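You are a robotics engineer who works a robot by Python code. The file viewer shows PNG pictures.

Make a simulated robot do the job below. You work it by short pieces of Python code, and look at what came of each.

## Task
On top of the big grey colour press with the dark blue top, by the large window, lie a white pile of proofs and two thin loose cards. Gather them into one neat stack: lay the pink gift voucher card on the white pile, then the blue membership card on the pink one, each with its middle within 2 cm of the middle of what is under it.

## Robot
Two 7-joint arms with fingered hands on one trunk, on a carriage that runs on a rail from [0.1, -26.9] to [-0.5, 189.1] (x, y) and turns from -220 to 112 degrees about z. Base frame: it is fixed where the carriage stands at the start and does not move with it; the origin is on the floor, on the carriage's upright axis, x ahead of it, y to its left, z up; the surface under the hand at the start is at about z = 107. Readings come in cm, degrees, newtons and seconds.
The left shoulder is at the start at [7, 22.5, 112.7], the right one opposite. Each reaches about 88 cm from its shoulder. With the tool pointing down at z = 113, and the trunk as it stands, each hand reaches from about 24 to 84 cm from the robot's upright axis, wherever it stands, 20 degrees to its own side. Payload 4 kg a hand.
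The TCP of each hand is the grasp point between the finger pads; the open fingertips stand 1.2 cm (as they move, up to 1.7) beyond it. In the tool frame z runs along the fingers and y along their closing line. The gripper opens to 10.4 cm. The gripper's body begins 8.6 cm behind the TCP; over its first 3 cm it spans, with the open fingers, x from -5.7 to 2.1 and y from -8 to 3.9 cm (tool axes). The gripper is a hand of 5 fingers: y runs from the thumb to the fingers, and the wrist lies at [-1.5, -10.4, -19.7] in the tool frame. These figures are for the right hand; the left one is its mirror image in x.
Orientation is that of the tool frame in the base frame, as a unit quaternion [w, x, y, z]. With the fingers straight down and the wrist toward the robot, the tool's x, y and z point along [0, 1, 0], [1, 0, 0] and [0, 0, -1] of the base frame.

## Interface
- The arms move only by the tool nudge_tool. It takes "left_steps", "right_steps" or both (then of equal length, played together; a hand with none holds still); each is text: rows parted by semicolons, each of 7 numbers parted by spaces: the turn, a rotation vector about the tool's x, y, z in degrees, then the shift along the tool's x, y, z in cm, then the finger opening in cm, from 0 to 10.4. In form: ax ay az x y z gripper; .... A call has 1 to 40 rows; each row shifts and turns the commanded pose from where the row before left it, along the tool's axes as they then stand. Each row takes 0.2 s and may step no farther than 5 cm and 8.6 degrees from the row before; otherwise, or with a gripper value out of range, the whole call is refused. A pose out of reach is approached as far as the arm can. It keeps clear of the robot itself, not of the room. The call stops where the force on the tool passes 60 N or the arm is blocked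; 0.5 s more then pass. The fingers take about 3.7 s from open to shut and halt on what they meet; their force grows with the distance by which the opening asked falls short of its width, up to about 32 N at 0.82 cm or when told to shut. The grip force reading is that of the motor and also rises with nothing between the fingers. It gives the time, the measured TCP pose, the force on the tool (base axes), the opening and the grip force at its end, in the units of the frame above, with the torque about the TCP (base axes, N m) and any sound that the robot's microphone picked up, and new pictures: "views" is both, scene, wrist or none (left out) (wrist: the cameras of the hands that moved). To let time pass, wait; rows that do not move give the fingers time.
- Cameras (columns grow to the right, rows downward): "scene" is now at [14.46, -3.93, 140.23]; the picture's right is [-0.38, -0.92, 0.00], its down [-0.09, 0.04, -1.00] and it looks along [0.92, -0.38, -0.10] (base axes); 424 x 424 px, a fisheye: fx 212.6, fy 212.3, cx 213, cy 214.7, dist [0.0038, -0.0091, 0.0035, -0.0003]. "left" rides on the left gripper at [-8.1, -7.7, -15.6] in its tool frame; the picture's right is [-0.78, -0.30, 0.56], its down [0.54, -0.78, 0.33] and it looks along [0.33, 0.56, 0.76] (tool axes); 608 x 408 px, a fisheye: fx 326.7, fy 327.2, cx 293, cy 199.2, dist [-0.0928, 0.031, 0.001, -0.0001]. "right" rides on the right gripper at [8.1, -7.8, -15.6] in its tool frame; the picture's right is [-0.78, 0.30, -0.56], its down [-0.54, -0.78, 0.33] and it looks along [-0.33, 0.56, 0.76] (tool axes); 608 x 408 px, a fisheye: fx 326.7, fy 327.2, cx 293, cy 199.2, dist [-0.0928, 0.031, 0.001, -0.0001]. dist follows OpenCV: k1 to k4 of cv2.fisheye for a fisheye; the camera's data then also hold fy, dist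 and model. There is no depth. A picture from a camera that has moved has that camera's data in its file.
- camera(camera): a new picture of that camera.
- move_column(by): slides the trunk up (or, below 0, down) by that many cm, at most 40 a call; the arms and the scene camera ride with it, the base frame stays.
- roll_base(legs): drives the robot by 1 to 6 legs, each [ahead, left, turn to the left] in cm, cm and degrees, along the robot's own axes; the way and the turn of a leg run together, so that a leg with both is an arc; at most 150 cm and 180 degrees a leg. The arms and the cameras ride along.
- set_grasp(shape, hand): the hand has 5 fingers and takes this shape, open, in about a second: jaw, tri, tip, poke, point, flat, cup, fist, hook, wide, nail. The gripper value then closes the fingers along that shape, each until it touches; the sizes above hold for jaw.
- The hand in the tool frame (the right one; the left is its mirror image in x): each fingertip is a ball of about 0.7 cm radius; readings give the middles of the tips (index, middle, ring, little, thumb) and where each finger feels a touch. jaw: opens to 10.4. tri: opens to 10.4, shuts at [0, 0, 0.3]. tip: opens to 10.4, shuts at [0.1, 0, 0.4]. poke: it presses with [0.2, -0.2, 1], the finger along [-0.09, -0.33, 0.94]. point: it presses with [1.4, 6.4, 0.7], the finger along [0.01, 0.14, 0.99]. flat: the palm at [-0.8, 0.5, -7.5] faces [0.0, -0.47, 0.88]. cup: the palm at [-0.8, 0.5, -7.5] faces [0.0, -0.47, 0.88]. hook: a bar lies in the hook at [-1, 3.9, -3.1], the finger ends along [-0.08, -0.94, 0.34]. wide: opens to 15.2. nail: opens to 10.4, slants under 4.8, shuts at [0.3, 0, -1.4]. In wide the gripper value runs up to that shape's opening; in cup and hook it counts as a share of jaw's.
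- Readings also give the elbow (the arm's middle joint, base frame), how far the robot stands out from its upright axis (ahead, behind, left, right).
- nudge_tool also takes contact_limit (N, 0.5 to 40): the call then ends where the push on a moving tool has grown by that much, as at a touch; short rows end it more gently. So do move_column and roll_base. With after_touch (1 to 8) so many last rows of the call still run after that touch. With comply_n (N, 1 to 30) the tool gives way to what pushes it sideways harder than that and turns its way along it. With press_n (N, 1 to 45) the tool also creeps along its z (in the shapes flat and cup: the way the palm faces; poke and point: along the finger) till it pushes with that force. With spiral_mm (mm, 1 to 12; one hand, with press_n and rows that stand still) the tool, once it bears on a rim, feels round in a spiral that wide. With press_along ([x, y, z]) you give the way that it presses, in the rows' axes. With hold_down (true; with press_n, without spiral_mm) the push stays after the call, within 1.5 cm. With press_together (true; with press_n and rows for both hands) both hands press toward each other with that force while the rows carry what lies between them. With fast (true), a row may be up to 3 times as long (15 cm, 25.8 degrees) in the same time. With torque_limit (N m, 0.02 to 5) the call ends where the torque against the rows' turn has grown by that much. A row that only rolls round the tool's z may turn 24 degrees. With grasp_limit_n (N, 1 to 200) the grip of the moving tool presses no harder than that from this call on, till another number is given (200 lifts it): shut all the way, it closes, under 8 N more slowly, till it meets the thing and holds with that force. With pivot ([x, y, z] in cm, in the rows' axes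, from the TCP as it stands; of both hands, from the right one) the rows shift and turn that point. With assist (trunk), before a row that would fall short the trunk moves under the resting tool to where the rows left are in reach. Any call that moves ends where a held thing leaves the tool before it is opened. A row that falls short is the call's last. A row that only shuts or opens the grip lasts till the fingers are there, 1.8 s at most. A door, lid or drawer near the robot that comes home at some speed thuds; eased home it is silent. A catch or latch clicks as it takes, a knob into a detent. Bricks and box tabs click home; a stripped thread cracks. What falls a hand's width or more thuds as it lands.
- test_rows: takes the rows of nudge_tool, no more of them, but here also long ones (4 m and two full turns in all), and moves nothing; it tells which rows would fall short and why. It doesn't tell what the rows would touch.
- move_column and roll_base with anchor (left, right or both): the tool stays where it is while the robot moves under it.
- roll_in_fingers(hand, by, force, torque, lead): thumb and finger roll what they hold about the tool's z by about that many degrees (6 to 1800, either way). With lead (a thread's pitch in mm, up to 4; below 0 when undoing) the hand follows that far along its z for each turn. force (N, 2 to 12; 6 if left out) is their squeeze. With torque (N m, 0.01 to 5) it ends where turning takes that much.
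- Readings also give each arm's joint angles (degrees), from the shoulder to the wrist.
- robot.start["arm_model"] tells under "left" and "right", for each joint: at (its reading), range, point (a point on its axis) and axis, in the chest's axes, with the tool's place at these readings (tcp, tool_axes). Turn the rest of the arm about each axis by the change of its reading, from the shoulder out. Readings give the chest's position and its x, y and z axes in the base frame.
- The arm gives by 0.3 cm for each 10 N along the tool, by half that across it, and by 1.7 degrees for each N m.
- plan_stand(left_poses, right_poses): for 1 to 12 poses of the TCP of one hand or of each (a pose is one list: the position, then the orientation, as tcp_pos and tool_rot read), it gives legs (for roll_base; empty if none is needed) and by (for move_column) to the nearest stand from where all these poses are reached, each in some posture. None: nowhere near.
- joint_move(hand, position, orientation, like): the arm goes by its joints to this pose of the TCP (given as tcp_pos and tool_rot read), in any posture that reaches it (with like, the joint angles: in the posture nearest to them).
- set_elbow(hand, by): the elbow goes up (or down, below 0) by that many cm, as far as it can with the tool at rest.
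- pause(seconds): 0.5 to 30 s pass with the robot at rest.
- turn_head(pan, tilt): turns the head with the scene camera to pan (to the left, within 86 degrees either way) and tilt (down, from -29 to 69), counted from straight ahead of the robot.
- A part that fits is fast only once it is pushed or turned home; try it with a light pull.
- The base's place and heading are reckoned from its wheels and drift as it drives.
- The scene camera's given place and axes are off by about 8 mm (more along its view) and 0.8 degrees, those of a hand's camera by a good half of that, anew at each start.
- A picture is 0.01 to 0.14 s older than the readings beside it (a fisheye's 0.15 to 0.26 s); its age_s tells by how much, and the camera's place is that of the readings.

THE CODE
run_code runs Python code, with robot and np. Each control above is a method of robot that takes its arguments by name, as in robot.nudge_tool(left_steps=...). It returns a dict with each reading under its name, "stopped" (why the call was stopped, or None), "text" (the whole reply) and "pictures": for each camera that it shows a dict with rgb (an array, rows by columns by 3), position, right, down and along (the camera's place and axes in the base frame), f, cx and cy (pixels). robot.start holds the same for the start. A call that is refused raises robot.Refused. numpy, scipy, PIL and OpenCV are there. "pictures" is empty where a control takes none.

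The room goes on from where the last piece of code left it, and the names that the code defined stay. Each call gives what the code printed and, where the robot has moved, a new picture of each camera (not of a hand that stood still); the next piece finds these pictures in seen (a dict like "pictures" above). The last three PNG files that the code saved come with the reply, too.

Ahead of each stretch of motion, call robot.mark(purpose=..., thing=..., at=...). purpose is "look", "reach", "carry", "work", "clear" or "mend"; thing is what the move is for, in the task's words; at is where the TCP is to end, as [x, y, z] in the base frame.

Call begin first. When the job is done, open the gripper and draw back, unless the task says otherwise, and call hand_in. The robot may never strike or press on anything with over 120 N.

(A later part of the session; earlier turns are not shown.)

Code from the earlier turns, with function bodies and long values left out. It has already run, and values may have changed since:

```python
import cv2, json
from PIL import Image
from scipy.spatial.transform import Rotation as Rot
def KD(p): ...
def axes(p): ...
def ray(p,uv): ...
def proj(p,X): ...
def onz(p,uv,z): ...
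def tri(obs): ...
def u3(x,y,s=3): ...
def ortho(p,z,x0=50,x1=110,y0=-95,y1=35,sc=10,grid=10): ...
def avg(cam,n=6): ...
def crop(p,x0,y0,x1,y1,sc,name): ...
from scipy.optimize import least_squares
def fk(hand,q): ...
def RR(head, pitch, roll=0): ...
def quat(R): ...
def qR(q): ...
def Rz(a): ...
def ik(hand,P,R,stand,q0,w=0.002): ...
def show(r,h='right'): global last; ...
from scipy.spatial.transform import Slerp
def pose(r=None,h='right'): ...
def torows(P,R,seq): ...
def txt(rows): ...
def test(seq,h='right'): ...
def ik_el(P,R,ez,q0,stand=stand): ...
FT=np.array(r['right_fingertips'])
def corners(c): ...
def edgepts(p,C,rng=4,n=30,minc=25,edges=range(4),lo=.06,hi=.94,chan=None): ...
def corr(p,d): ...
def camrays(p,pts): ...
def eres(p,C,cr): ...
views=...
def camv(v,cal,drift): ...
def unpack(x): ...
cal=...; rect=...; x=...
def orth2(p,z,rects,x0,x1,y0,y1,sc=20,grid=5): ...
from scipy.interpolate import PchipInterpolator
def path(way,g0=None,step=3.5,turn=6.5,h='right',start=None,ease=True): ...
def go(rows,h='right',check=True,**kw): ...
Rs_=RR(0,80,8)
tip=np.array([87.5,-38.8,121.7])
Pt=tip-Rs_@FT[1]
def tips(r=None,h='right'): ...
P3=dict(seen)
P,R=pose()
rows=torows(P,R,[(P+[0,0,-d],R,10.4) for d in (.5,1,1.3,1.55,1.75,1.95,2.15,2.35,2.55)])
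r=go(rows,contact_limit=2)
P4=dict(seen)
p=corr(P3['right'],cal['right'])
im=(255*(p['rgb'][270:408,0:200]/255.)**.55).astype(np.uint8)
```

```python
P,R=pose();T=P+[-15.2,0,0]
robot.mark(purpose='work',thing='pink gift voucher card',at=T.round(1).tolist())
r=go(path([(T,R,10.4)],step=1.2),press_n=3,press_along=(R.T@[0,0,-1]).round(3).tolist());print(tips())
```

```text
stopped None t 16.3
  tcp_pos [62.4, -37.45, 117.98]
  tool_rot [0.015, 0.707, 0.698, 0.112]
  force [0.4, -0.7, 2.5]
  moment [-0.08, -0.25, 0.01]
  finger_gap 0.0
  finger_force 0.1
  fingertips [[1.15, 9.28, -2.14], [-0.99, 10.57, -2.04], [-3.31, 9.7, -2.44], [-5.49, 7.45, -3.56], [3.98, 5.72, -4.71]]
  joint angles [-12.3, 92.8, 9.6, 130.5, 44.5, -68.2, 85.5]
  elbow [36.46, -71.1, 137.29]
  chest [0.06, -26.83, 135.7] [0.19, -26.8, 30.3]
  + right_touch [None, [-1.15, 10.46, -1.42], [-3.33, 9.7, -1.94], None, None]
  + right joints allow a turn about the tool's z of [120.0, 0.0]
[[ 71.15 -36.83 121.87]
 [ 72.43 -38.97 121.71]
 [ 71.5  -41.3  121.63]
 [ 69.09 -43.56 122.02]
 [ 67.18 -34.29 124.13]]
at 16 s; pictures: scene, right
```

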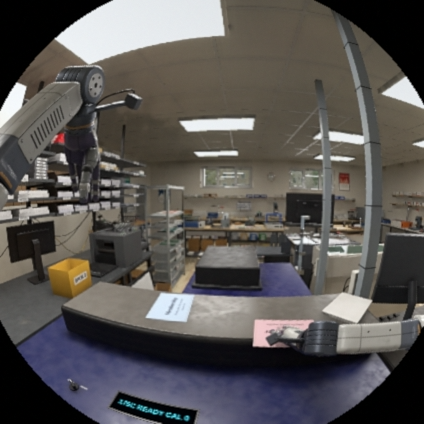

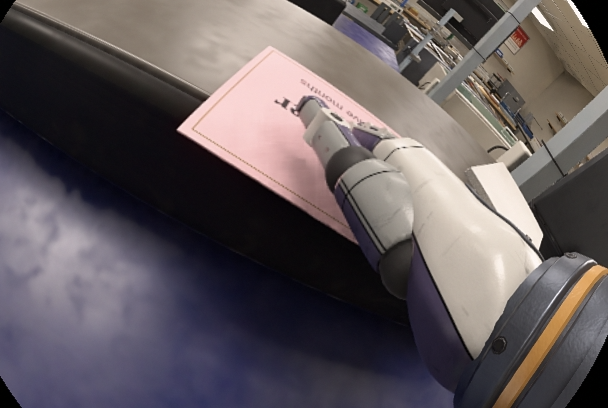

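```python
P5={k:avg(k,3) for k in ['scene','right','left']}
views+= [(P3['right'],'right',1,['pink']),(P4['right'],'right',1,['pink']),(P5['right'],'right',1,['pile','pink2']),(P5['scene'],'scene',1,['pink2','blue']),(P5['left'],'left',1,['pink2','blue'])]
def unpack(x):
    return {k:x[6*i:6*i+6] for i,k in enumerate(['scene','right','left'])},x[18:22],{'pink':[x[22],x[23],x[24],x[25],21,14.8],'blue':[x[26],x[27],x[24],x[28],21,14.8],'pile':list(x[29:35]),'pink2':[x[35],x[36],x[24],x[37],21,14.8]}
x=np.r_[x[:35],70.6,-39.2,86.7];cal,drift,rect=unpack(x)
for it,rg in enumerate((10,6,3,3)):
    obs=[]
    for iv,v in enumerate(views):
        for k in v[3]:
            pts=edgepts(camv(v,cal,drift),corners(rect[k]),rng=rg if (iv in(7,8,9) and k!='pile') else min(rg,3))
            if pts: obs.append((v,k,camrays(v[0],pts)))
    def f(x):
        c,d,rc=unpack(x)
        return np.concatenate([eres(camv(v,c,d),corners(rc[k]),cr)/np.hypot(.6,.08*v[0]['f']/np.linalg.norm(v[0]['position']-rect[k][:3])) for v,k,cr in obs]+[x[:6]/[.5,.5,.8,.5,.5,.5]*2,x[6:18]/.3*2,x[18:22]/[.15,.2,.05,.2]*2])
    o=least_squares(f,x,loss='soft_l1');x=o.x;cal,drift,rect=unpack(x)
print(cal,drift);print({k:np.round(v,2) for k,v in rect.items()})
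for v,k,cr in obs: e=eres(camv(v,cal,drift),corners(rect[k]),cr);print(v[1],v[2],k,len(e),np.median(abs(e)).round(2),[float(np.median(e[cr[1]==i]).round(2)) for i in range(4) if (cr[1]==i).any()])
Image.fromarray(np.hstack([orth2(corr(P5[k],cal[k]),rect['pink2'][2],[rect['pink2']],58,85,-52,-22,18) for k in P5])).save('a.png')
```

```text
{'scene': array([ 0.44, -0.62, -0.13, -0.25, -0.07, -0.19]), 'right': array([-0.06,  0.02,  0.11,  0.05, -0.13, -0.53]), 'left': array([ 0.11, -0.01, -0.11, -0.11,  0.1 , -0.02])} [-0.1  -0.25 -0.02 -0.04]
{'pink': array([ 85.58, -39.21, 121.21,  86.89,  21.  ,  14.8 ]), 'blue': array([ 84.26,   1.98, 121.21,   4.77,  21.  ,  14.8 ]), 'pile': array([ 83.06, -67.66, 122.2 , -47.19,  21.41,  14.97]), 'pink2': array([ 70.36, -39.34, 121.21,  85.93,  21.  ,  14.8 ])}
scene 0 pink 110 0.28 [-0.09, 1.4, 0.28, 0.16]
scene 0 blue 89 0.41 [0.1, 2.23, 0.41, -0.52]
scene 0 pile 120 0.15 [0.21, 0.28, -0.0, -0.09]
right 0 pink 107 0.1 [-0.07, 0.21, 0.02, 0.04]
right 0 pile 67 0.26 [-0.27, 0.88, -0.17, 0.15]
left 0 pink 50 0.15 [0.2, 0.1]
left 0 blue 113 0.08 [0.04, -0.04, 0.13, 0.08]
scene 1 pink 119 0.09 [-0.05, -0.05, 0.08, 0.05]
scene 1 blue 119 0.18 [0.22, -0.16, -0.18, 0.16]
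scene 1 pile 120 0.14 [-0.18, 0.18, 0.04, 0.13]
right 1 pink 88 0.41 [0.52, -0.04, -0.52, 0.36]
right 1 blue 37 0.1 [-0.0, -0.02]
right 1 pile 47 0.49 [0.2, -0.61, 1.52]
left 1 pink 54 0.11 [-0.22, -0.06, -0.1]
left 1 blue 116 0.16 [-0.29, 0.03, 0.18, 0.06]
right 1 pink 67 0.18 [0.11, -0.26, 0.01, 0.18]
right 1 pink 67 0.79 [0.8, 0.27, -1.17]
right 1 pile 95 0.18 [0.2, 0.29, -0.11, -0.11]
right 1 pink2 72 0.14 [-0.27, 0.0, 0.26]
scene 1 pink2 82 0.22 [0.97, 0.33, 0.06, 0.01]
scene 1 blue 119 0.13 [0.16, -0.04, -0.17, 0.07]
left 1 pink2 37 0.13 [0.55, -0.06, -1.05]
left 1 blue 114 0.12 [0.07, 0.02, -0.25, -0.03]
at 16 s; pictures: a.png
```

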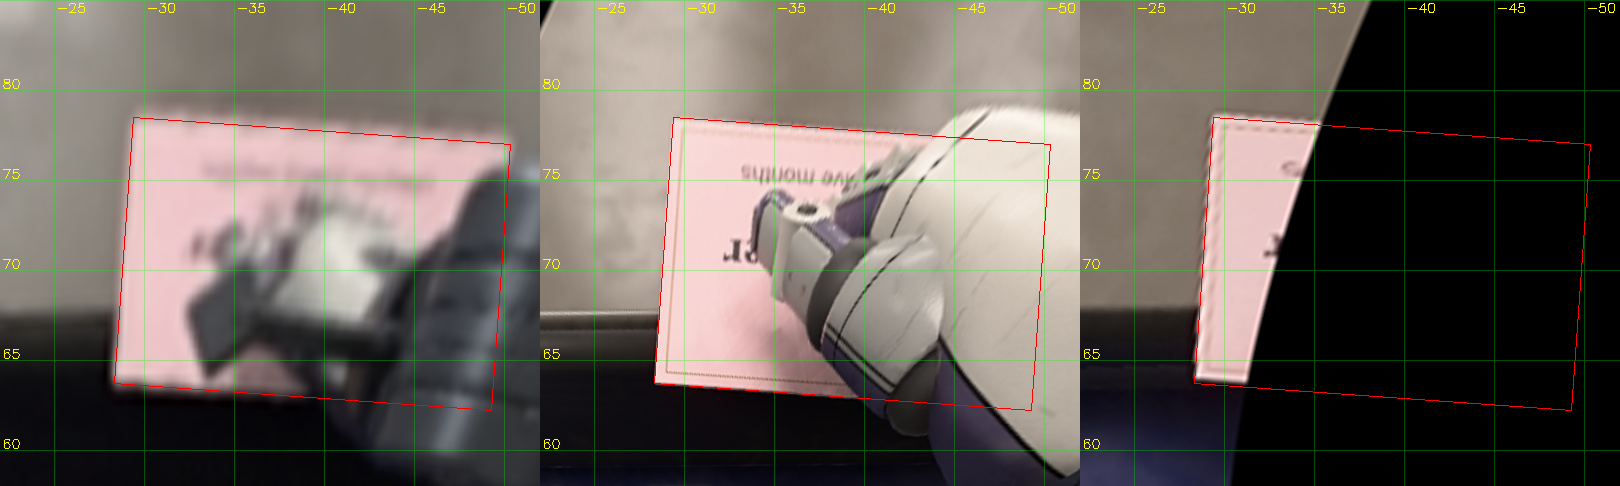

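```python
for hd in (-4,0):
  for pit in (14,18,22):
    print(hd,pit);test([([62.3,-37.6,120],RR(0,77,6),10.4),([62,-38.7,124],RR(hd,60),10.4),([64.4,-38.9,121.3],RR(hd,pit),4),([66,-39,128],RR(hd,pit),0)])
```

```text
-4 14
right hand would fall short: row 3 (row 3: joint 1, 6 at its end (1 is at the shoulder); short by 0.3 cm and 3.0 degrees; another posture of the arm reaches the last pose; with assist the robot looks for a place from which the rows are in reach)
-4 18
every row is in reach
-4 22
every row is in reach
0 14
every row is in reach
0 18
every row is in reach
0 22
every row is in reach
at 16 s; pictures: scene
```

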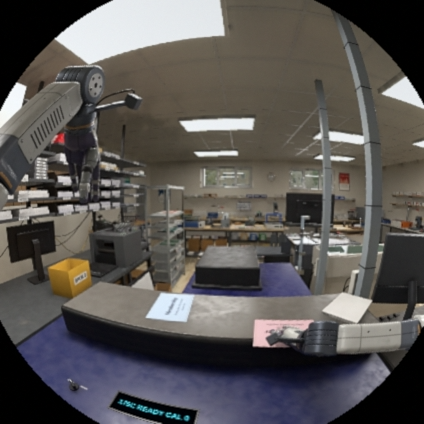

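```python
robot.mark(purpose='reach',thing='pink gift voucher card',at=[64.4,-38.9,121.3])
P,R=pose()
r=go(path([(P+[0,0,1.5],R,10.4),([62,-38.7,124],RR(-4,60),10.4)],step=2.5,turn=6))
r=robot.set_grasp(shape='jaw',hand='right');show(r);print(tips())
for pit in (14,17):
    test([([64.4,-38.9,121.3],RR(-4,pit),4),([66,-39,128],RR(-4,pit),0),([75,-68,132],RR(40,pit),0),([79,-71.5,124],RR(43,22),0),([80,-70.5,126],RR(43,50),6),([73,-73,130],RR(35,40),6),([68,-45,133],RR(10,37),10),([71,0,124],RR(20,80),10)])
```

```text
stopped None t 18.0
  tcp_pos [62.12, -38.81, 123.88]
  tool_rot [0.185, 0.705, 0.662, 0.177]
  force [0.2, 0.3, 0.2]
  moment [0.01, 0.0, -0.04]
  finger_gap 0.0
  finger_force 0.0
  fingertips [[1.16, 9.3, -2.15], [-1.08, 10.53, -1.91], [-3.24, 9.4, -1.95], [-5.43, 7.66, -3.68], [3.98, 5.72, -4.71]]
  joint angles [-13.8, 99.3, 10.3, 140.6, 25.5, -82.7, 97.2]
  elbow [37.28, -70.31, 140.8]
  chest [0.09, -26.85, 135.7] [0.19, -26.8, 30.3]
  + right joints allow a turn about the tool's z of [70.0, 0.0]
stopped None t 18.9
  tcp_pos [62.12, -38.81, 123.83]
  tool_rot [0.185, 0.704, 0.662, 0.176]
  force [-0.3, -0.4, -0.1]
  moment [0.03, 0.03, 0.0]
  finger_gap 9.77
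  finger_force 0.2
  fingertips [[0.61, 5.98, 0.2], [-1.08, 6.0, 0.27], [-2.78, 6.16, -0.01], [-4.49, 6.21, -2.19], [0.9, -5.15, 0.39]]
  joint angles [-13.8, 99.4, 10.3, 140.5, 25.7, -82.6, 97.1]
  elbow [37.28, -70.31, 140.8]
  chest [0.1, -26.85, 135.7] [0.19, -26.8, 30.3]
[[ 67.45 -38.53 126.61]
 [ 67.39 -40.22 126.56]
 [ 67.29 -41.92 126.87]
 [ 66.16 -43.57 128.79]
 [ 57.9  -37.64 120.95]]
right hand would fall short: row 1, 3, 4, 5, 6, 7 (row 1: joint 1, 6 at its end (1 is at the shoulder); short by 0.3 cm and 4.0 degrees; another posture of the arm reaches the last pose; with assist the robot looks for a place from which the rows are in reach)
right hand would fall short: row 3, 4, 5, 6, 7 (row 3: joint 7 at its end (1 is at the shoulder); short by 13.7 cm and 20.0 degrees; another posture of the arm reaches the last pose; with assist the robot looks for a place from which the rows are in reach)
at 19 s; pictures: scene, right
```

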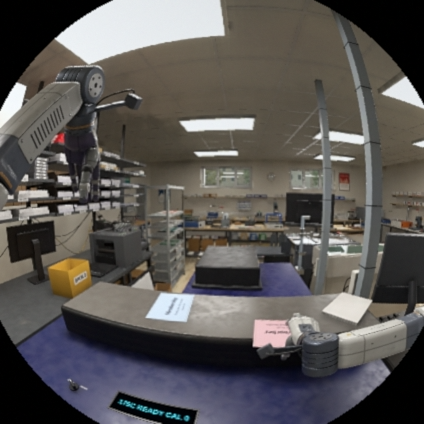

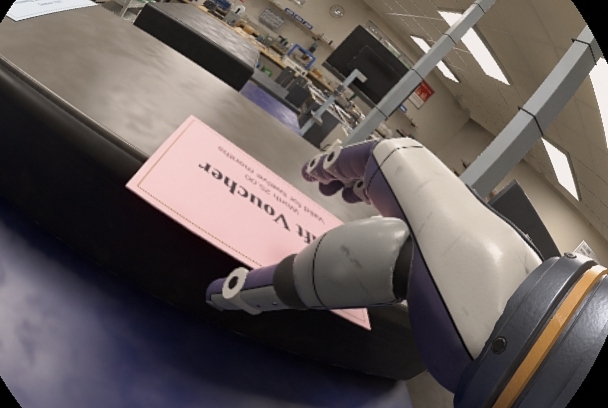

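```python
r=robot.set_elbow(hand='right',by=-16);show(r)
for pit in (14,17):
  for cp,cz in ((pit,132),(25,134)):
    test([([64.4,-38.9,121.3],RR(-4,pit),4),([66,-39,128],RR(-4,pit),0),([70,-50,cz],RR(10,cp),0),([75,-68,cz],RR(40,cp),0),([79,-71.5,124],RR(43,22),0),([80,-70.5,126],RR(43,50),6),([73,-73,130],RR(35,40),6),([68,-45,133],RR(10,37),10),([71,0,124],RR(20,80),10)])
def fitrect(ps,c0,free=(0,1,3),rgs=(8,4,3),**kw):
    c=np.array(c0,float);free=list(free)
    for rg in rgs:
        ob=[(p,camrays(p,edgepts(p,corners(c),rng=rg if p['f']>300 else min(rg,3),**kw))) for p in ps]
        def f(v):
            d=c.copy();d[free]=v;return np.concatenate([eres(p,corners(d),cr) for p,cr in ob])
        o=least_squares(f,c[free],loss='cauchy',f_scale=.7);c[free]=o.x
    return c,len(o.fun),round(float(np.median(abs(o.fun))),2)
p=corr(avg('right',3),cal['right'])
print(fitrect([p],rect['pink2'],free=(0,1,2,3)))
```

```text
stopped None t 20.8
  tcp_pos [62.29, -38.74, 123.73]
  tool_rot [0.185, 0.705, 0.662, 0.176]
  force [-1.4, -0.1, 0.1]
  moment [0.01, 0.02, -0.01]
  finger_gap 10.15
  finger_force 0.1
  fingertips [[0.59, 5.9, 0.34], [-1.01, 5.89, 0.42], [-2.74, 5.84, -0.01], [-4.12, 5.38, -1.67], [-0.02, -5.88, 0.23]]
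  joint angles [-46.4, 92.9, 46.2, 140.5, 24.4, -86.0, 90.3]
  elbow [37.17, -70.41, 136.61]
  chest [0.05, -26.92, 135.6] [0.19, -26.81, 30.3]
  + right hand out of reach, approached as far as the arm can row 1
right hand would fall short: row 1, 9 (row 1: joint 1, 6 at its end (1 is at the shoulder); short by 0.3 cm and 3.0 degrees; another posture of the arm reaches the last pose; with assist the robot looks for a place from which the rows are in reach)
right hand would fall short: row 1 (row 1: joint 1, 6 at its end (1 is at the shoulder); short by 0.3 cm and 3.0 degrees; another posture of the arm reaches the last pose; with assist the robot looks for a place from which the rows are in reach)
right hand would fall short: row 9 (row 9: joint 5, 7 at its end (1 is at the shoulder); short by 40.5 cm and 38.0 degrees; another posture of the arm reaches the last pose; with assist the robot looks for a place from which the rows are in reach)
every row is in reach
(array([ 70.4 , -39.07, 121.11,  86.1 ,  21.  ,  14.8 ]), 86, 0.13)
at 21 s; pictures: scene, right
```

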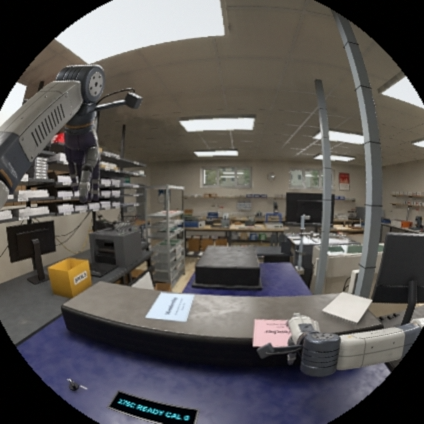

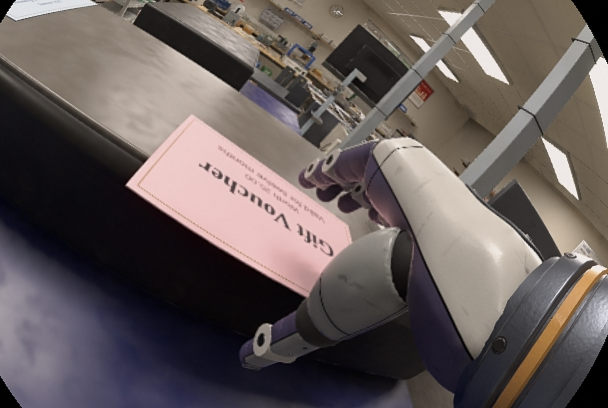

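```python
Pg=np.array([64.4,-38.65,121.3]);Rg=RR(-4,17)
r=go(path([(Pg,Rg,4.0)],g0=9.6,step=2,turn=4.6),contact_limit=8);print(tips())
```

```text
stopped None t 23.9
  tcp_pos [64.41, -38.94, 121.68]
  tool_rot [0.436, 0.587, 0.551, 0.402]
  force [0.1, -0.3, -0.2]
  moment [0.03, -0.03, 0.04]
  finger_gap 3.84
  finger_force 0.0
  fingertips [[0.57, 2.73, 0.42], [-1.08, 2.71, 0.42], [-2.63, 2.79, 0.08], [-4.27, 3.01, -1.22], [-0.01, -2.85, 0.24]]
  joint angles [-66.6, 115.7, 19.1, 131.1, -34.1, -114.8, 128.4]
  elbow [45.69, -61.63, 140.14]
  chest [0.05, -26.94, 135.62] [0.19, -26.81, 30.3]
  + right joints allow a turn about the tool's z of [0.0, -130.0]
[[ 65.66 -38.43 124.16]
 [ 65.54 -40.08 124.15]
 [ 65.13 -41.6  124.34]
 [ 63.84 -43.15 124.95]
 [ 63.79 -38.93 118.89]]
at 24 s; pictures: scene, right
```

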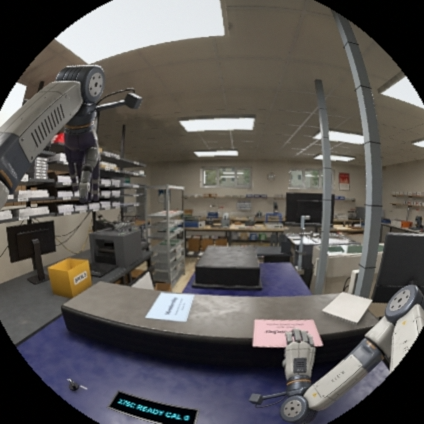

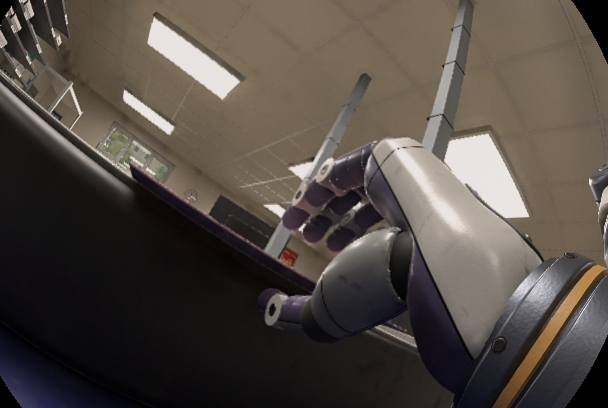

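```python
r=go([[0,0,0,0,0,0,g] for g in (3.2,2.5,1.9,1.3,0,0,0)],check=False,grasp_limit_n=12);print(tips())
```

```text
stopped None t 27.6
  tcp_pos [64.41, -38.92, 121.68]
  tool_rot [0.436, 0.587, 0.551, 0.402]
  force [0.0, 0.3, 0.5]
  moment [0.02, -0.05, 0.02]
  finger_gap 0.82
  finger_force 12.0
  fingertips [[0.6, 0.93, 0.28], [-1.15, 1.02, 0.28], [-2.84, 0.88, -0.05], [-4.33, 0.94, -1.24], [0.14, -0.38, 0.0]]
  joint angles [-66.6, 115.7, 19.1, 131.1, -34.1, -114.8, 128.3]
  elbow [45.69, -61.63, 140.14]
  chest [0.05, -26.92, 135.62] [0.19, -26.8, 30.3]
  + left_mean force [0.0, -0.02, 0.04]
  + right_mean force [0.02, -0.11, -0.05]
  + right_touch [[0.59, 0.42, 0.31], [-1.11, 0.42, 0.35], [-2.77, 0.33, 0.14], None, [0.07, 0.1, -0.01]]
  + right joints allow a turn about the tool's z of [0.0, -130.0]
[[ 64.99 -38.35 122.48]
 [ 64.9  -40.1  122.58]
 [ 64.43 -41.76 122.56]
 [ 63.21 -43.17 122.98]
 [ 64.31 -38.78 121.32]]
at 28 s; pictures: scene, right
```

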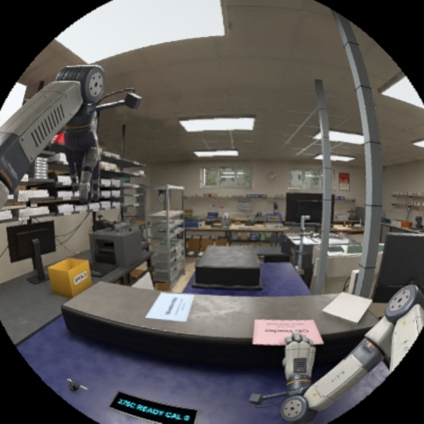

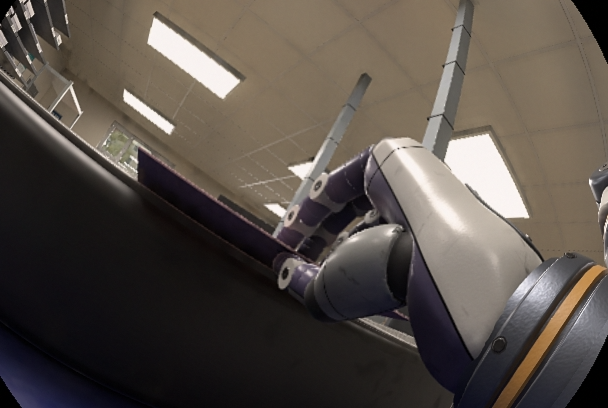

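```python
P6=dict(seen)
robot.mark(purpose='carry',thing='pink gift voucher card',at=[78.6,-71.7,124])
r=go(path([([65.2,-39,127],RR(-3,18),0),([68,-44,132],RR(3,20),0)],step=2,turn=4));print(tips())
```

```text
stopped None t 30.1
  tcp_pos [67.89, -43.9, 131.59]
  tool_rot [0.396, 0.565, 0.591, 0.418]
  force [0.4, -0.1, -0.3]
  moment [0.02, 0.03, 0.03]
  finger_gap 0.71
  finger_force 11.8
  fingertips [[0.6, 0.93, 0.28], [-1.12, 0.94, 0.2], [-2.77, 0.83, -0.09], [-4.35, 0.82, -1.22], [0.13, -0.31, -0.03]]
  joint angles [0.0, 113.2, -30.5, 134.1, -31.3, -82.9, 133.3]
  elbow [34.96, -69.19, 148.08]
  chest [0.08, -26.94, 135.63] [0.19, -26.81, 30.3]
  + right_touch [[0.72, 0.37, 0.18], [-0.94, 0.35, 0.04], None, [-4.24, 0.21, -1.26], [0.08, 0.11, 0.3]]
  + right joints allow a turn about the tool's z of [350.0, -120.0]
[[ 68.44 -43.28 132.37]
 [ 68.45 -45.   132.4 ]
 [ 68.22 -46.66 132.39]
 [ 67.23 -48.29 132.75]
 [ 67.75 -43.78 131.31]]
at 30 s; pictures: scene, right
```

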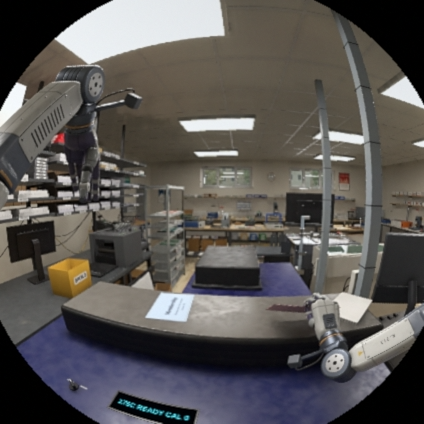

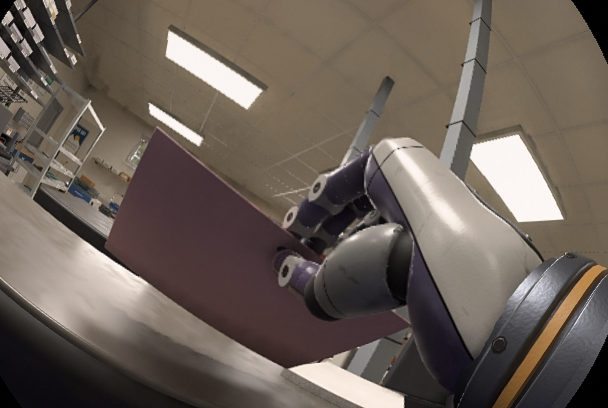

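```python
P7={k:avg(k,3) for k in ['scene','right']}
p=corr(P7['right'],cal['right'])
def c6(v,l,w):
    R=Rot.from_euler('ZYX',v[3:6],degrees=True).as_matrix()
    return v[:3]+np.array([[-l/2,w/2,0],[-l/2,-w/2,0],[l/2,-w/2,0],[l/2,w/2,0]])@R.T
def fit6(obs,v0,l,w):
    o=least_squares(lambda v:np.concatenate([proj(p,c6(v,l,w)[i])-uv for p,i,uv in obs]),v0);return o.x,o.fun
v,e=fit6([(p,0,(157,127)),(p,3,(105,248)),(p,2,(286,368)),(p,1,(410,327))],[73,-44,128,3,30,0],14.8,21);print(v,e);print(c6(v,14.8,21))
def drawC(p,Cs,name,sc=3,gam=.7):
    im=np.array(Image.fromarray((255*(p['rgb']/255.)**gam).astype(np.uint8)).resize((p['rgb'].shape[1]*sc,p['rgb'].shape[0]*sc),Image.BICUBIC))
    for C,col in zip(Cs,[(0,255,0),(255,0,0),(0,0,255)]):
        for i in range(4):
            for u in proj(p,np.linspace(C[i],C[(i+1)%4],25)): cv2.circle(im,tuple(((u+.5)*sc-.5).round().astype(int).tolist()),1,col,-1)
    Image.fromarray(im).save(name)
drawC(p,[c6(v,14.8,21),corners(rect['pile'])],'a.png');drawC(corr(P7['scene'],cal['scene']),[c6(v,14.8,21)],'b.png')
```

```text
[ 72.92 -43.5  128.09   3.06  36.52   7.47] [-0.07  0.88 -0.26 -1.22 -0.18  0.88  0.49 -0.67]
[[ 67.24 -33.38 133.59]
 [ 66.72 -54.26 131.4 ]
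 [ 78.6  -53.62 122.59]
 [ 79.11 -32.74 124.78]]
at 30 s; pictures: a.png, b.png
```

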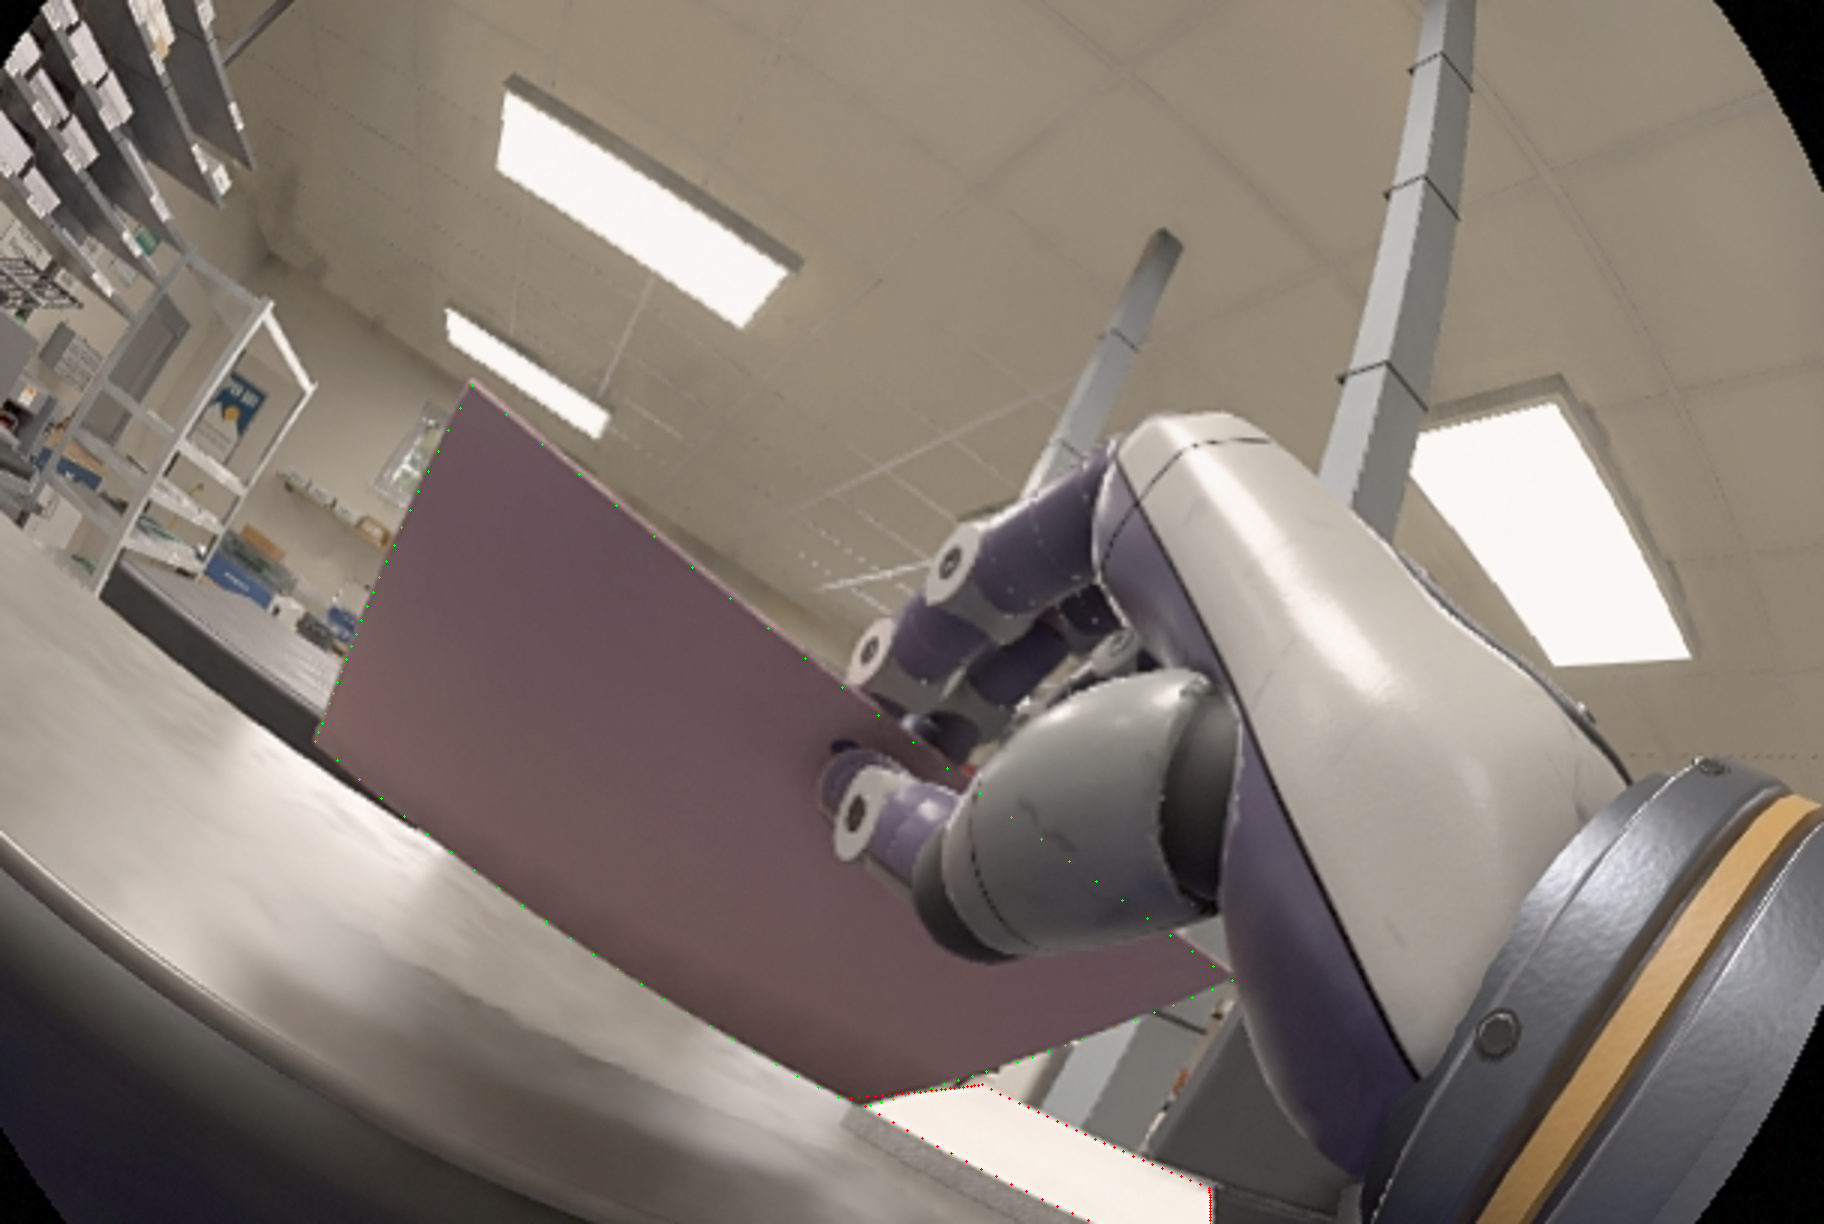

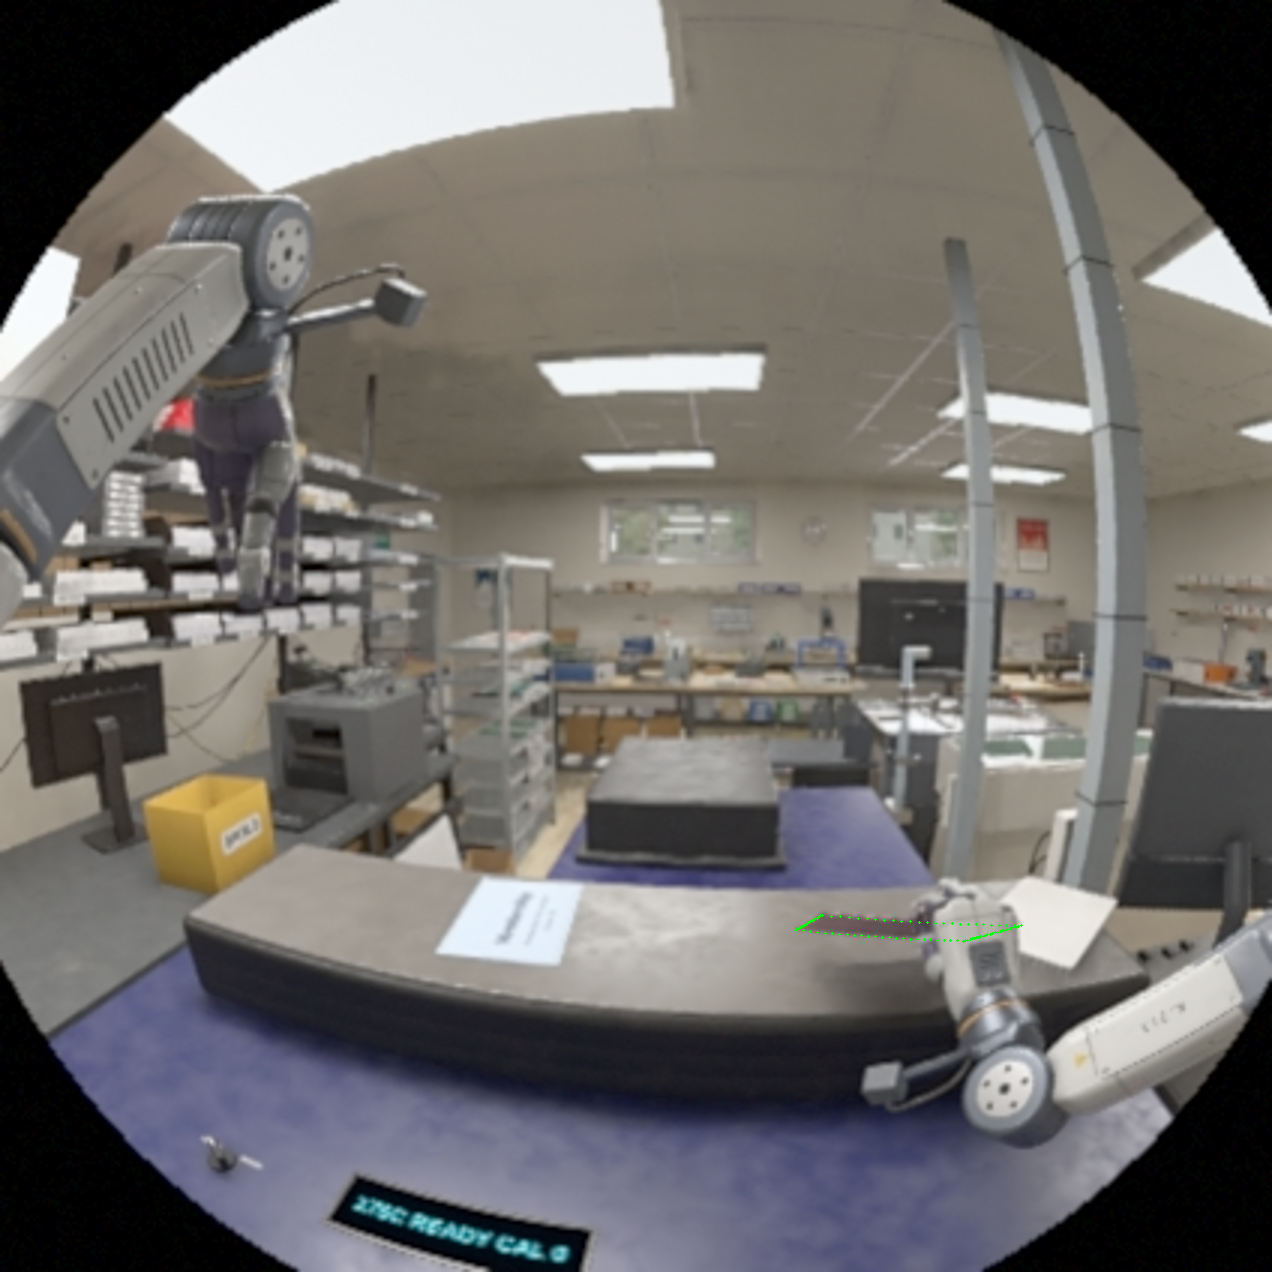

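```python
P,R=pose();Rc=Rot.from_euler('ZYX',v[3:6],degrees=True).as_matrix()
pin_t=np.array([0.1,0.3,0.15]);pin_c=Rc.T@(P+R@pin_t-v[:3]);print('pinch in card',pin_c)
pc=np.array(rect['pile'][:3]);H=rect['pile'][3]+90
def lay_pose(H,slope,pitch,l,pin_c,back=0.0,dz=0,hh=None):
    # far edge of the card on the pile, 'back' cm inside its far edge
    Rc=Rot.from_euler('ZYX',[H,slope,0],degrees=True).as_matrix()
    far=pc+Rz(H)@[l/2-back,0,0]+[0,0,dz]
    pin=far+Rc@(np.array([pin_c[0],pin_c[1],0])-[l/2,0,0]);R=RR(H if hh is None else hh,pitch)
    return pin-R@pin_t,R,0
for sl in (38,25,9): print(lay_pose(H,sl,22,14.8,pin_c)[0])
for cp,cz in ((20,134),(25,135),(30,136),(37,137)):
    a=lay_pose(H,38,22,14.8,pin_c,1.5,2.5)
    test([([72,-54,cz],RR(15,cp),0),([77,-67,cz],RR(36,cp),0),a,lay_pose(H,9,22,14.8,pin_c),([80,-70.5,126],RR(43,50),6),([73,-73,130],RR(35,40),6),([68,-45,133],RR(10,37),10),([71,0,124],RR(20,80),10)])
```

```text
pinch in card [-6.08 -0.01  0.15]
[ 80.59 -70.1  130.27]
[ 79.42 -71.18 127.67]
[ 78.61 -71.93 124.09]
right hand would fall short: row 3 (row 3: joint 3 at its end (1 is at the shoulder); short by 1.1 cm and 2.0 degrees; another posture of the arm reaches the last pose; with assist the robot looks for a place from which the rows are in reach)
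every row is in reach
every row is in reach
every row is in reach
at 30 s; pictures: scene
```

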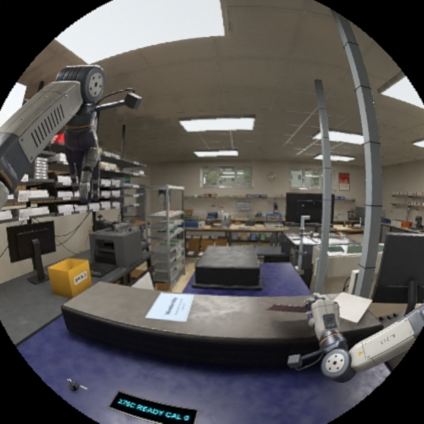

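```python
a=lay_pose(H,38,23,14.8,pin_c,1.5,2.7)
rows=path([([70,-48,135],RR(8,24),0),([73,-57,135.8],RR(20,28),0),([77,-67,135.5],RR(36,28),0),a],step=2.5,turn=3.5)
r=go(rows);print(tips())
```

```text
stopped stopped in row 12 (right hand): the held thing left the tool; the commanded pose is now the measured one t 36.3
  tcp_pos [76.29, -66.02, 135.76]
  tool_rot [0.241, 0.4, 0.757, 0.457]
  force [0.2, 0.1, 0.1]
  moment [-0.01, 0.02, -0.01]
  finger_gap 0.0
  finger_force 6.4
  fingertips [[0.6, 0.68, 0.45], [-1.09, 0.42, 0.43], [-2.79, 0.38, 0.02], [-4.22, 0.57, -1.35], [-0.05, -0.35, 0.11]]
  joint angles [107.0, 107.4, -98.7, 72.5, 0.6, 38.9, 87.6]
  elbow [27.39, -75.21, 132.79]
  chest [0.04, -26.83, 135.58] [0.19, -26.8, 30.3]
  + right joints allow a turn about the tool's z of [240.0, -80.0]
  + stopped in row 12 (right hand) the held thing left the tool; the commanded pose is now the measured one
[[ 76.54 -65.12 136.15]
 [ 77.38 -66.6  135.93]
 [ 78.02 -68.21 136.08]
 [ 77.9  -70.03 136.89]
 [ 76.26 -66.1  135.4 ]]
at 36 s; pictures: scene, right
```

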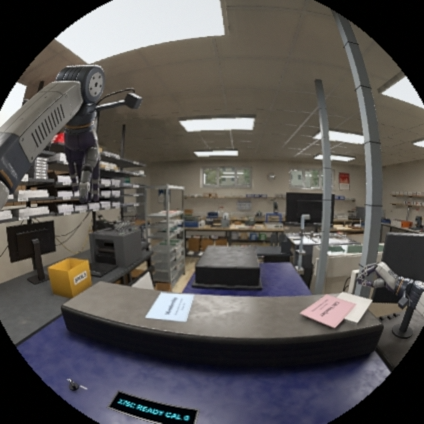

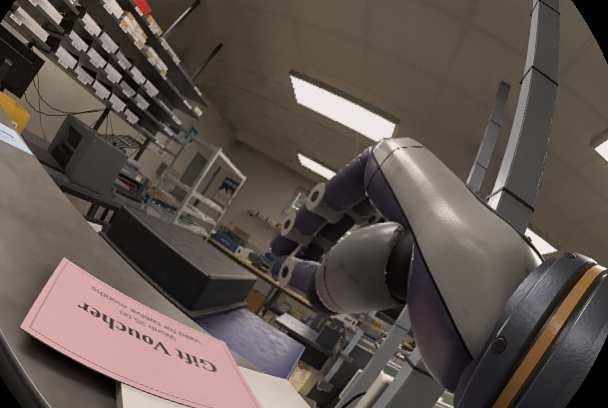

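```python
print(r['text'][-700:])
P8={k:avg(k,4) for k in ['scene','right']}
ps=[corr(P8[k],cal[k]) for k in P8]
Image.fromarray(np.hstack([orth2(p,122.2,[rect['pile']],62,100,-85,-40,18) for p in ps])).save('a.png')
crop(P8['right'],0,230,340,408,5,'b.png')
```

```text
e: 6.4
right_shape: jaw
right_fingertips: [[0.6, 0.68, 0.45], [-1.09, 0.42, 0.43], [-2.79, 0.38, 0.02], [-4.22, 0.57, -1.35], [-0.05, -0.35, 0.11]]
right_joint angles: [107.0, 107.4, -98.7, 72.5, 0.6, 38.9, 87.6]
right_elbow: [27.39, -75.21, 132.79]
right joints allow a turn about the tool's z of: [240.0, -80.0]
trunk travel left (down, up): [-85.0, 9.0]
robot x, y, heading: [0.19, -26.8, 30.3]
stands out: [129.9, 22.9, 212.4, 79.9]
chest position: [0.04, -26.83, 135.58]
chest axes: [[0.8648, 0.5021, 0.0003], [-0.5021, 0.8648, -0.0005], [-0.0005, 0.0003, 1.0]]
head pan, tilt: [-22.6, 5.5]
stopped in row 12 (right hand): the held thing left the tool; the commanded pose is now the measured one
at 36 s; pictures: a.png, b.png
```

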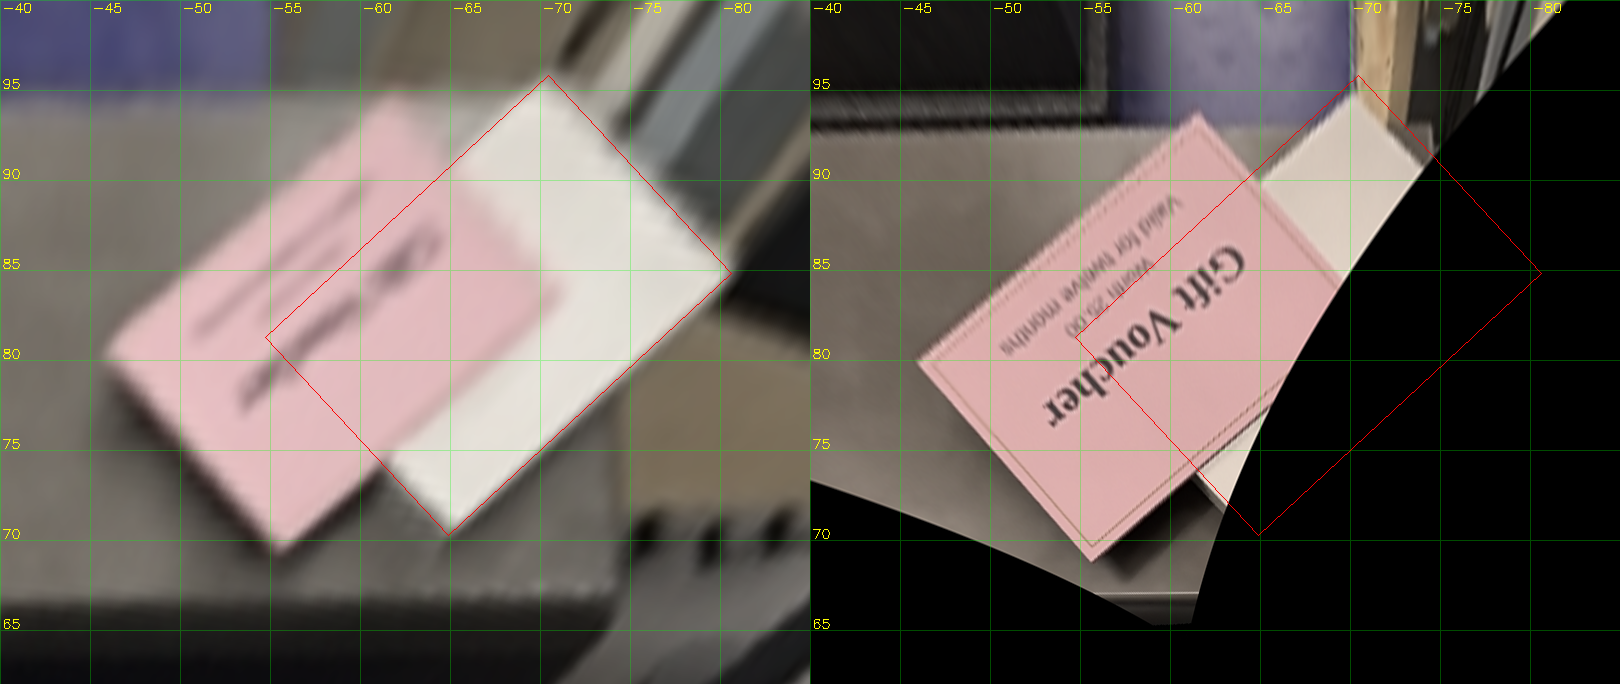

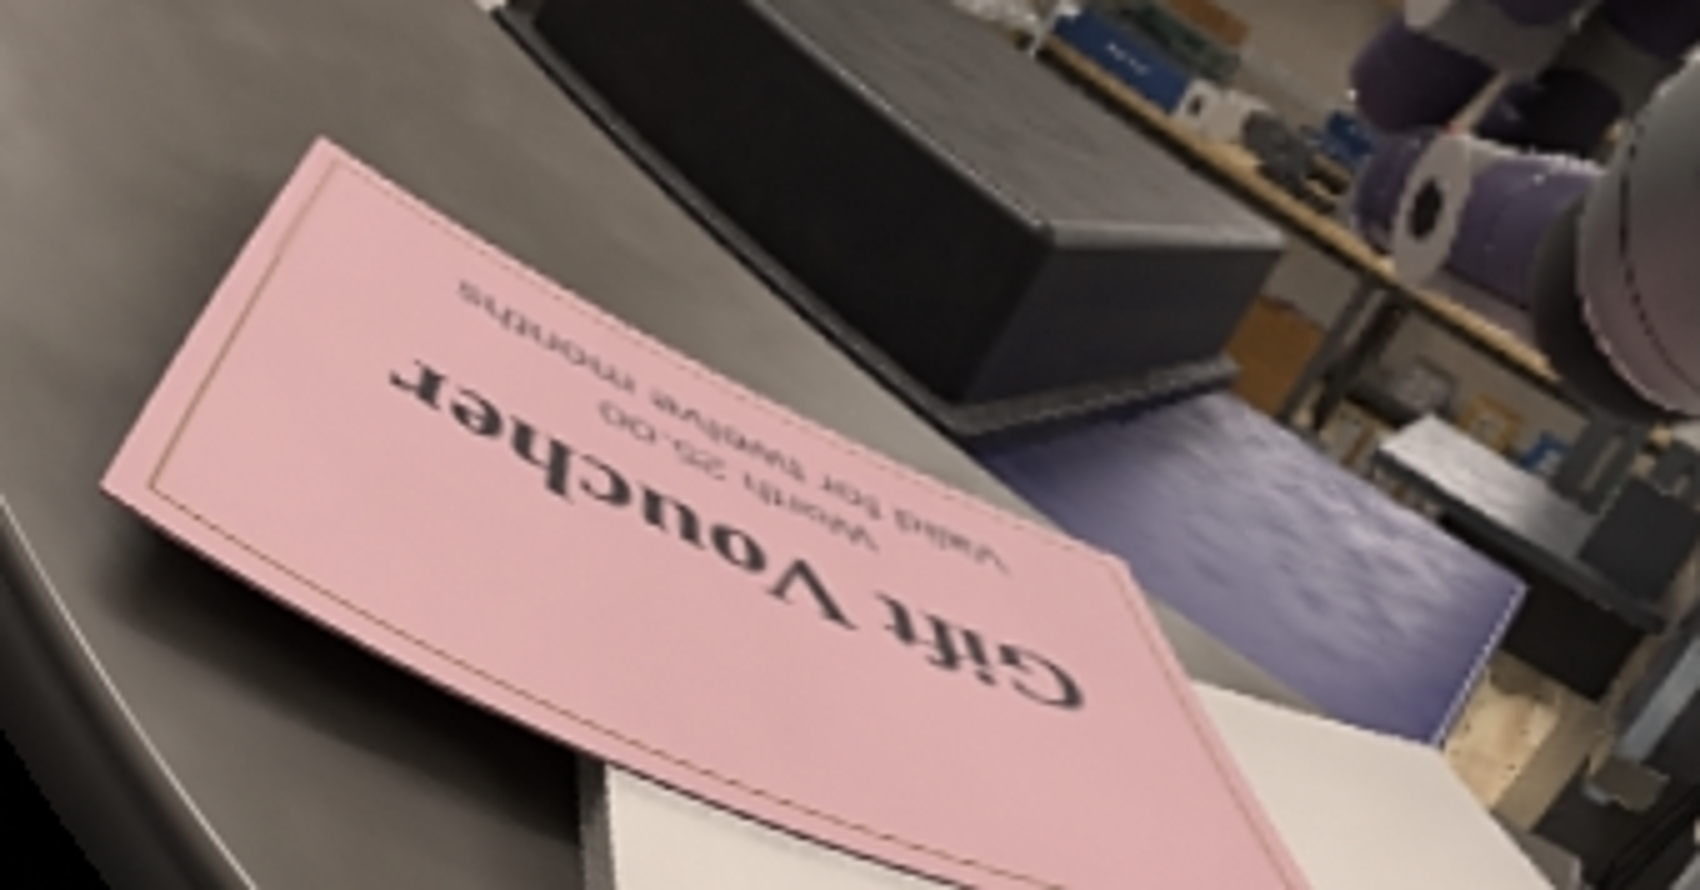

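```python
c1=fitrect([ps[0]],[81.7,-58.4,122.3,-49.5,21,14.8],chan=[2,-2,0],minc=12);print(c1)
c2=fitrect([ps[1]],[81.4,-58.4,122.2,-49.5,21,14.8],free=(0,1,2,3),chan=[2,-2,0],minc=12,rgs=(12,6,3));print(c2)
# card pose just after the pinch, to learn whether it crept
p6=corr(P6['right'],cal['right']);crop(P6['right'],110,120,430,350,4,'a.png')
for hd in (0,10,20):
    Rs_=RR(hd,80,8);Pt=np.array([80.8,-60.3,122.9])-Rs_@np.array([-1.0,10.58,-1.86])
    print(Pt);test([(Pt+[0,0,1.5],Rs_,10),(Pt,Rs_,10),(Pt+[1.4,-9.3,0],Rs_,10),(Pt+[1.4,-9.3,4],Rs_,10),([73,0,121],RR(15,80,8),10)])
    test([([73,-59,131],RR(hd,37),10),(Pt+[0,0,1.5],Rs_,10),(Pt,Rs_,10),(Pt+[1.4,-9.3,0],Rs_,10),(Pt+[1.4,-9.3,4],Rs_,10),([73,0,121],RR(15,80,8),10)])
```

```text
(array([ 81.71, -58.48, 122.3 , -48.5 ,  21.  ,  14.8 ]), 120, 0.19)
(array([ 81.27, -58.6 , 122.17, -48.67,  21.  ,  14.8 ]), 102, 0.22)
[ 70.7  -58.8  119.41]
right hand would fall short: row 5 (row 5: joint 1, 2 at its end (1 is at the shoulder); short by 7.7 cm and 2.0 degrees; another posture of the arm reaches the last pose; with assist the robot looks for a place from which the rows are in reach)
every row is in reach
[ 70.6  -60.58 119.41]
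right hand would fall short: row 5 (row 5: joint 1, 2 at its end (1 is at the shoulder); short by 7.5 cm and 0.0 degrees; another posture of the arm reaches the last pose; with assist the robot looks for a place from which the rows are in reach)
every row is in reach
[ 70.8  -62.34 119.41]
right hand would fall short: row 5 (row 5: joint 1, 2 at its end (1 is at the shoulder); short by 7.4 cm and 0.0 degrees; another posture of the arm reaches the last pose; with assist the robot looks for a place from which the rows are in reach)
right hand would fall short: row 6 (row 6: joint 1, 2 at its end (1 is at the shoulder); short by 7.3 cm and 0.0 degrees; another posture of the arm reaches the last pose; with assist the robot looks for a place from which the rows are in reach)
at 36 s; pictures: scene, a.png
```

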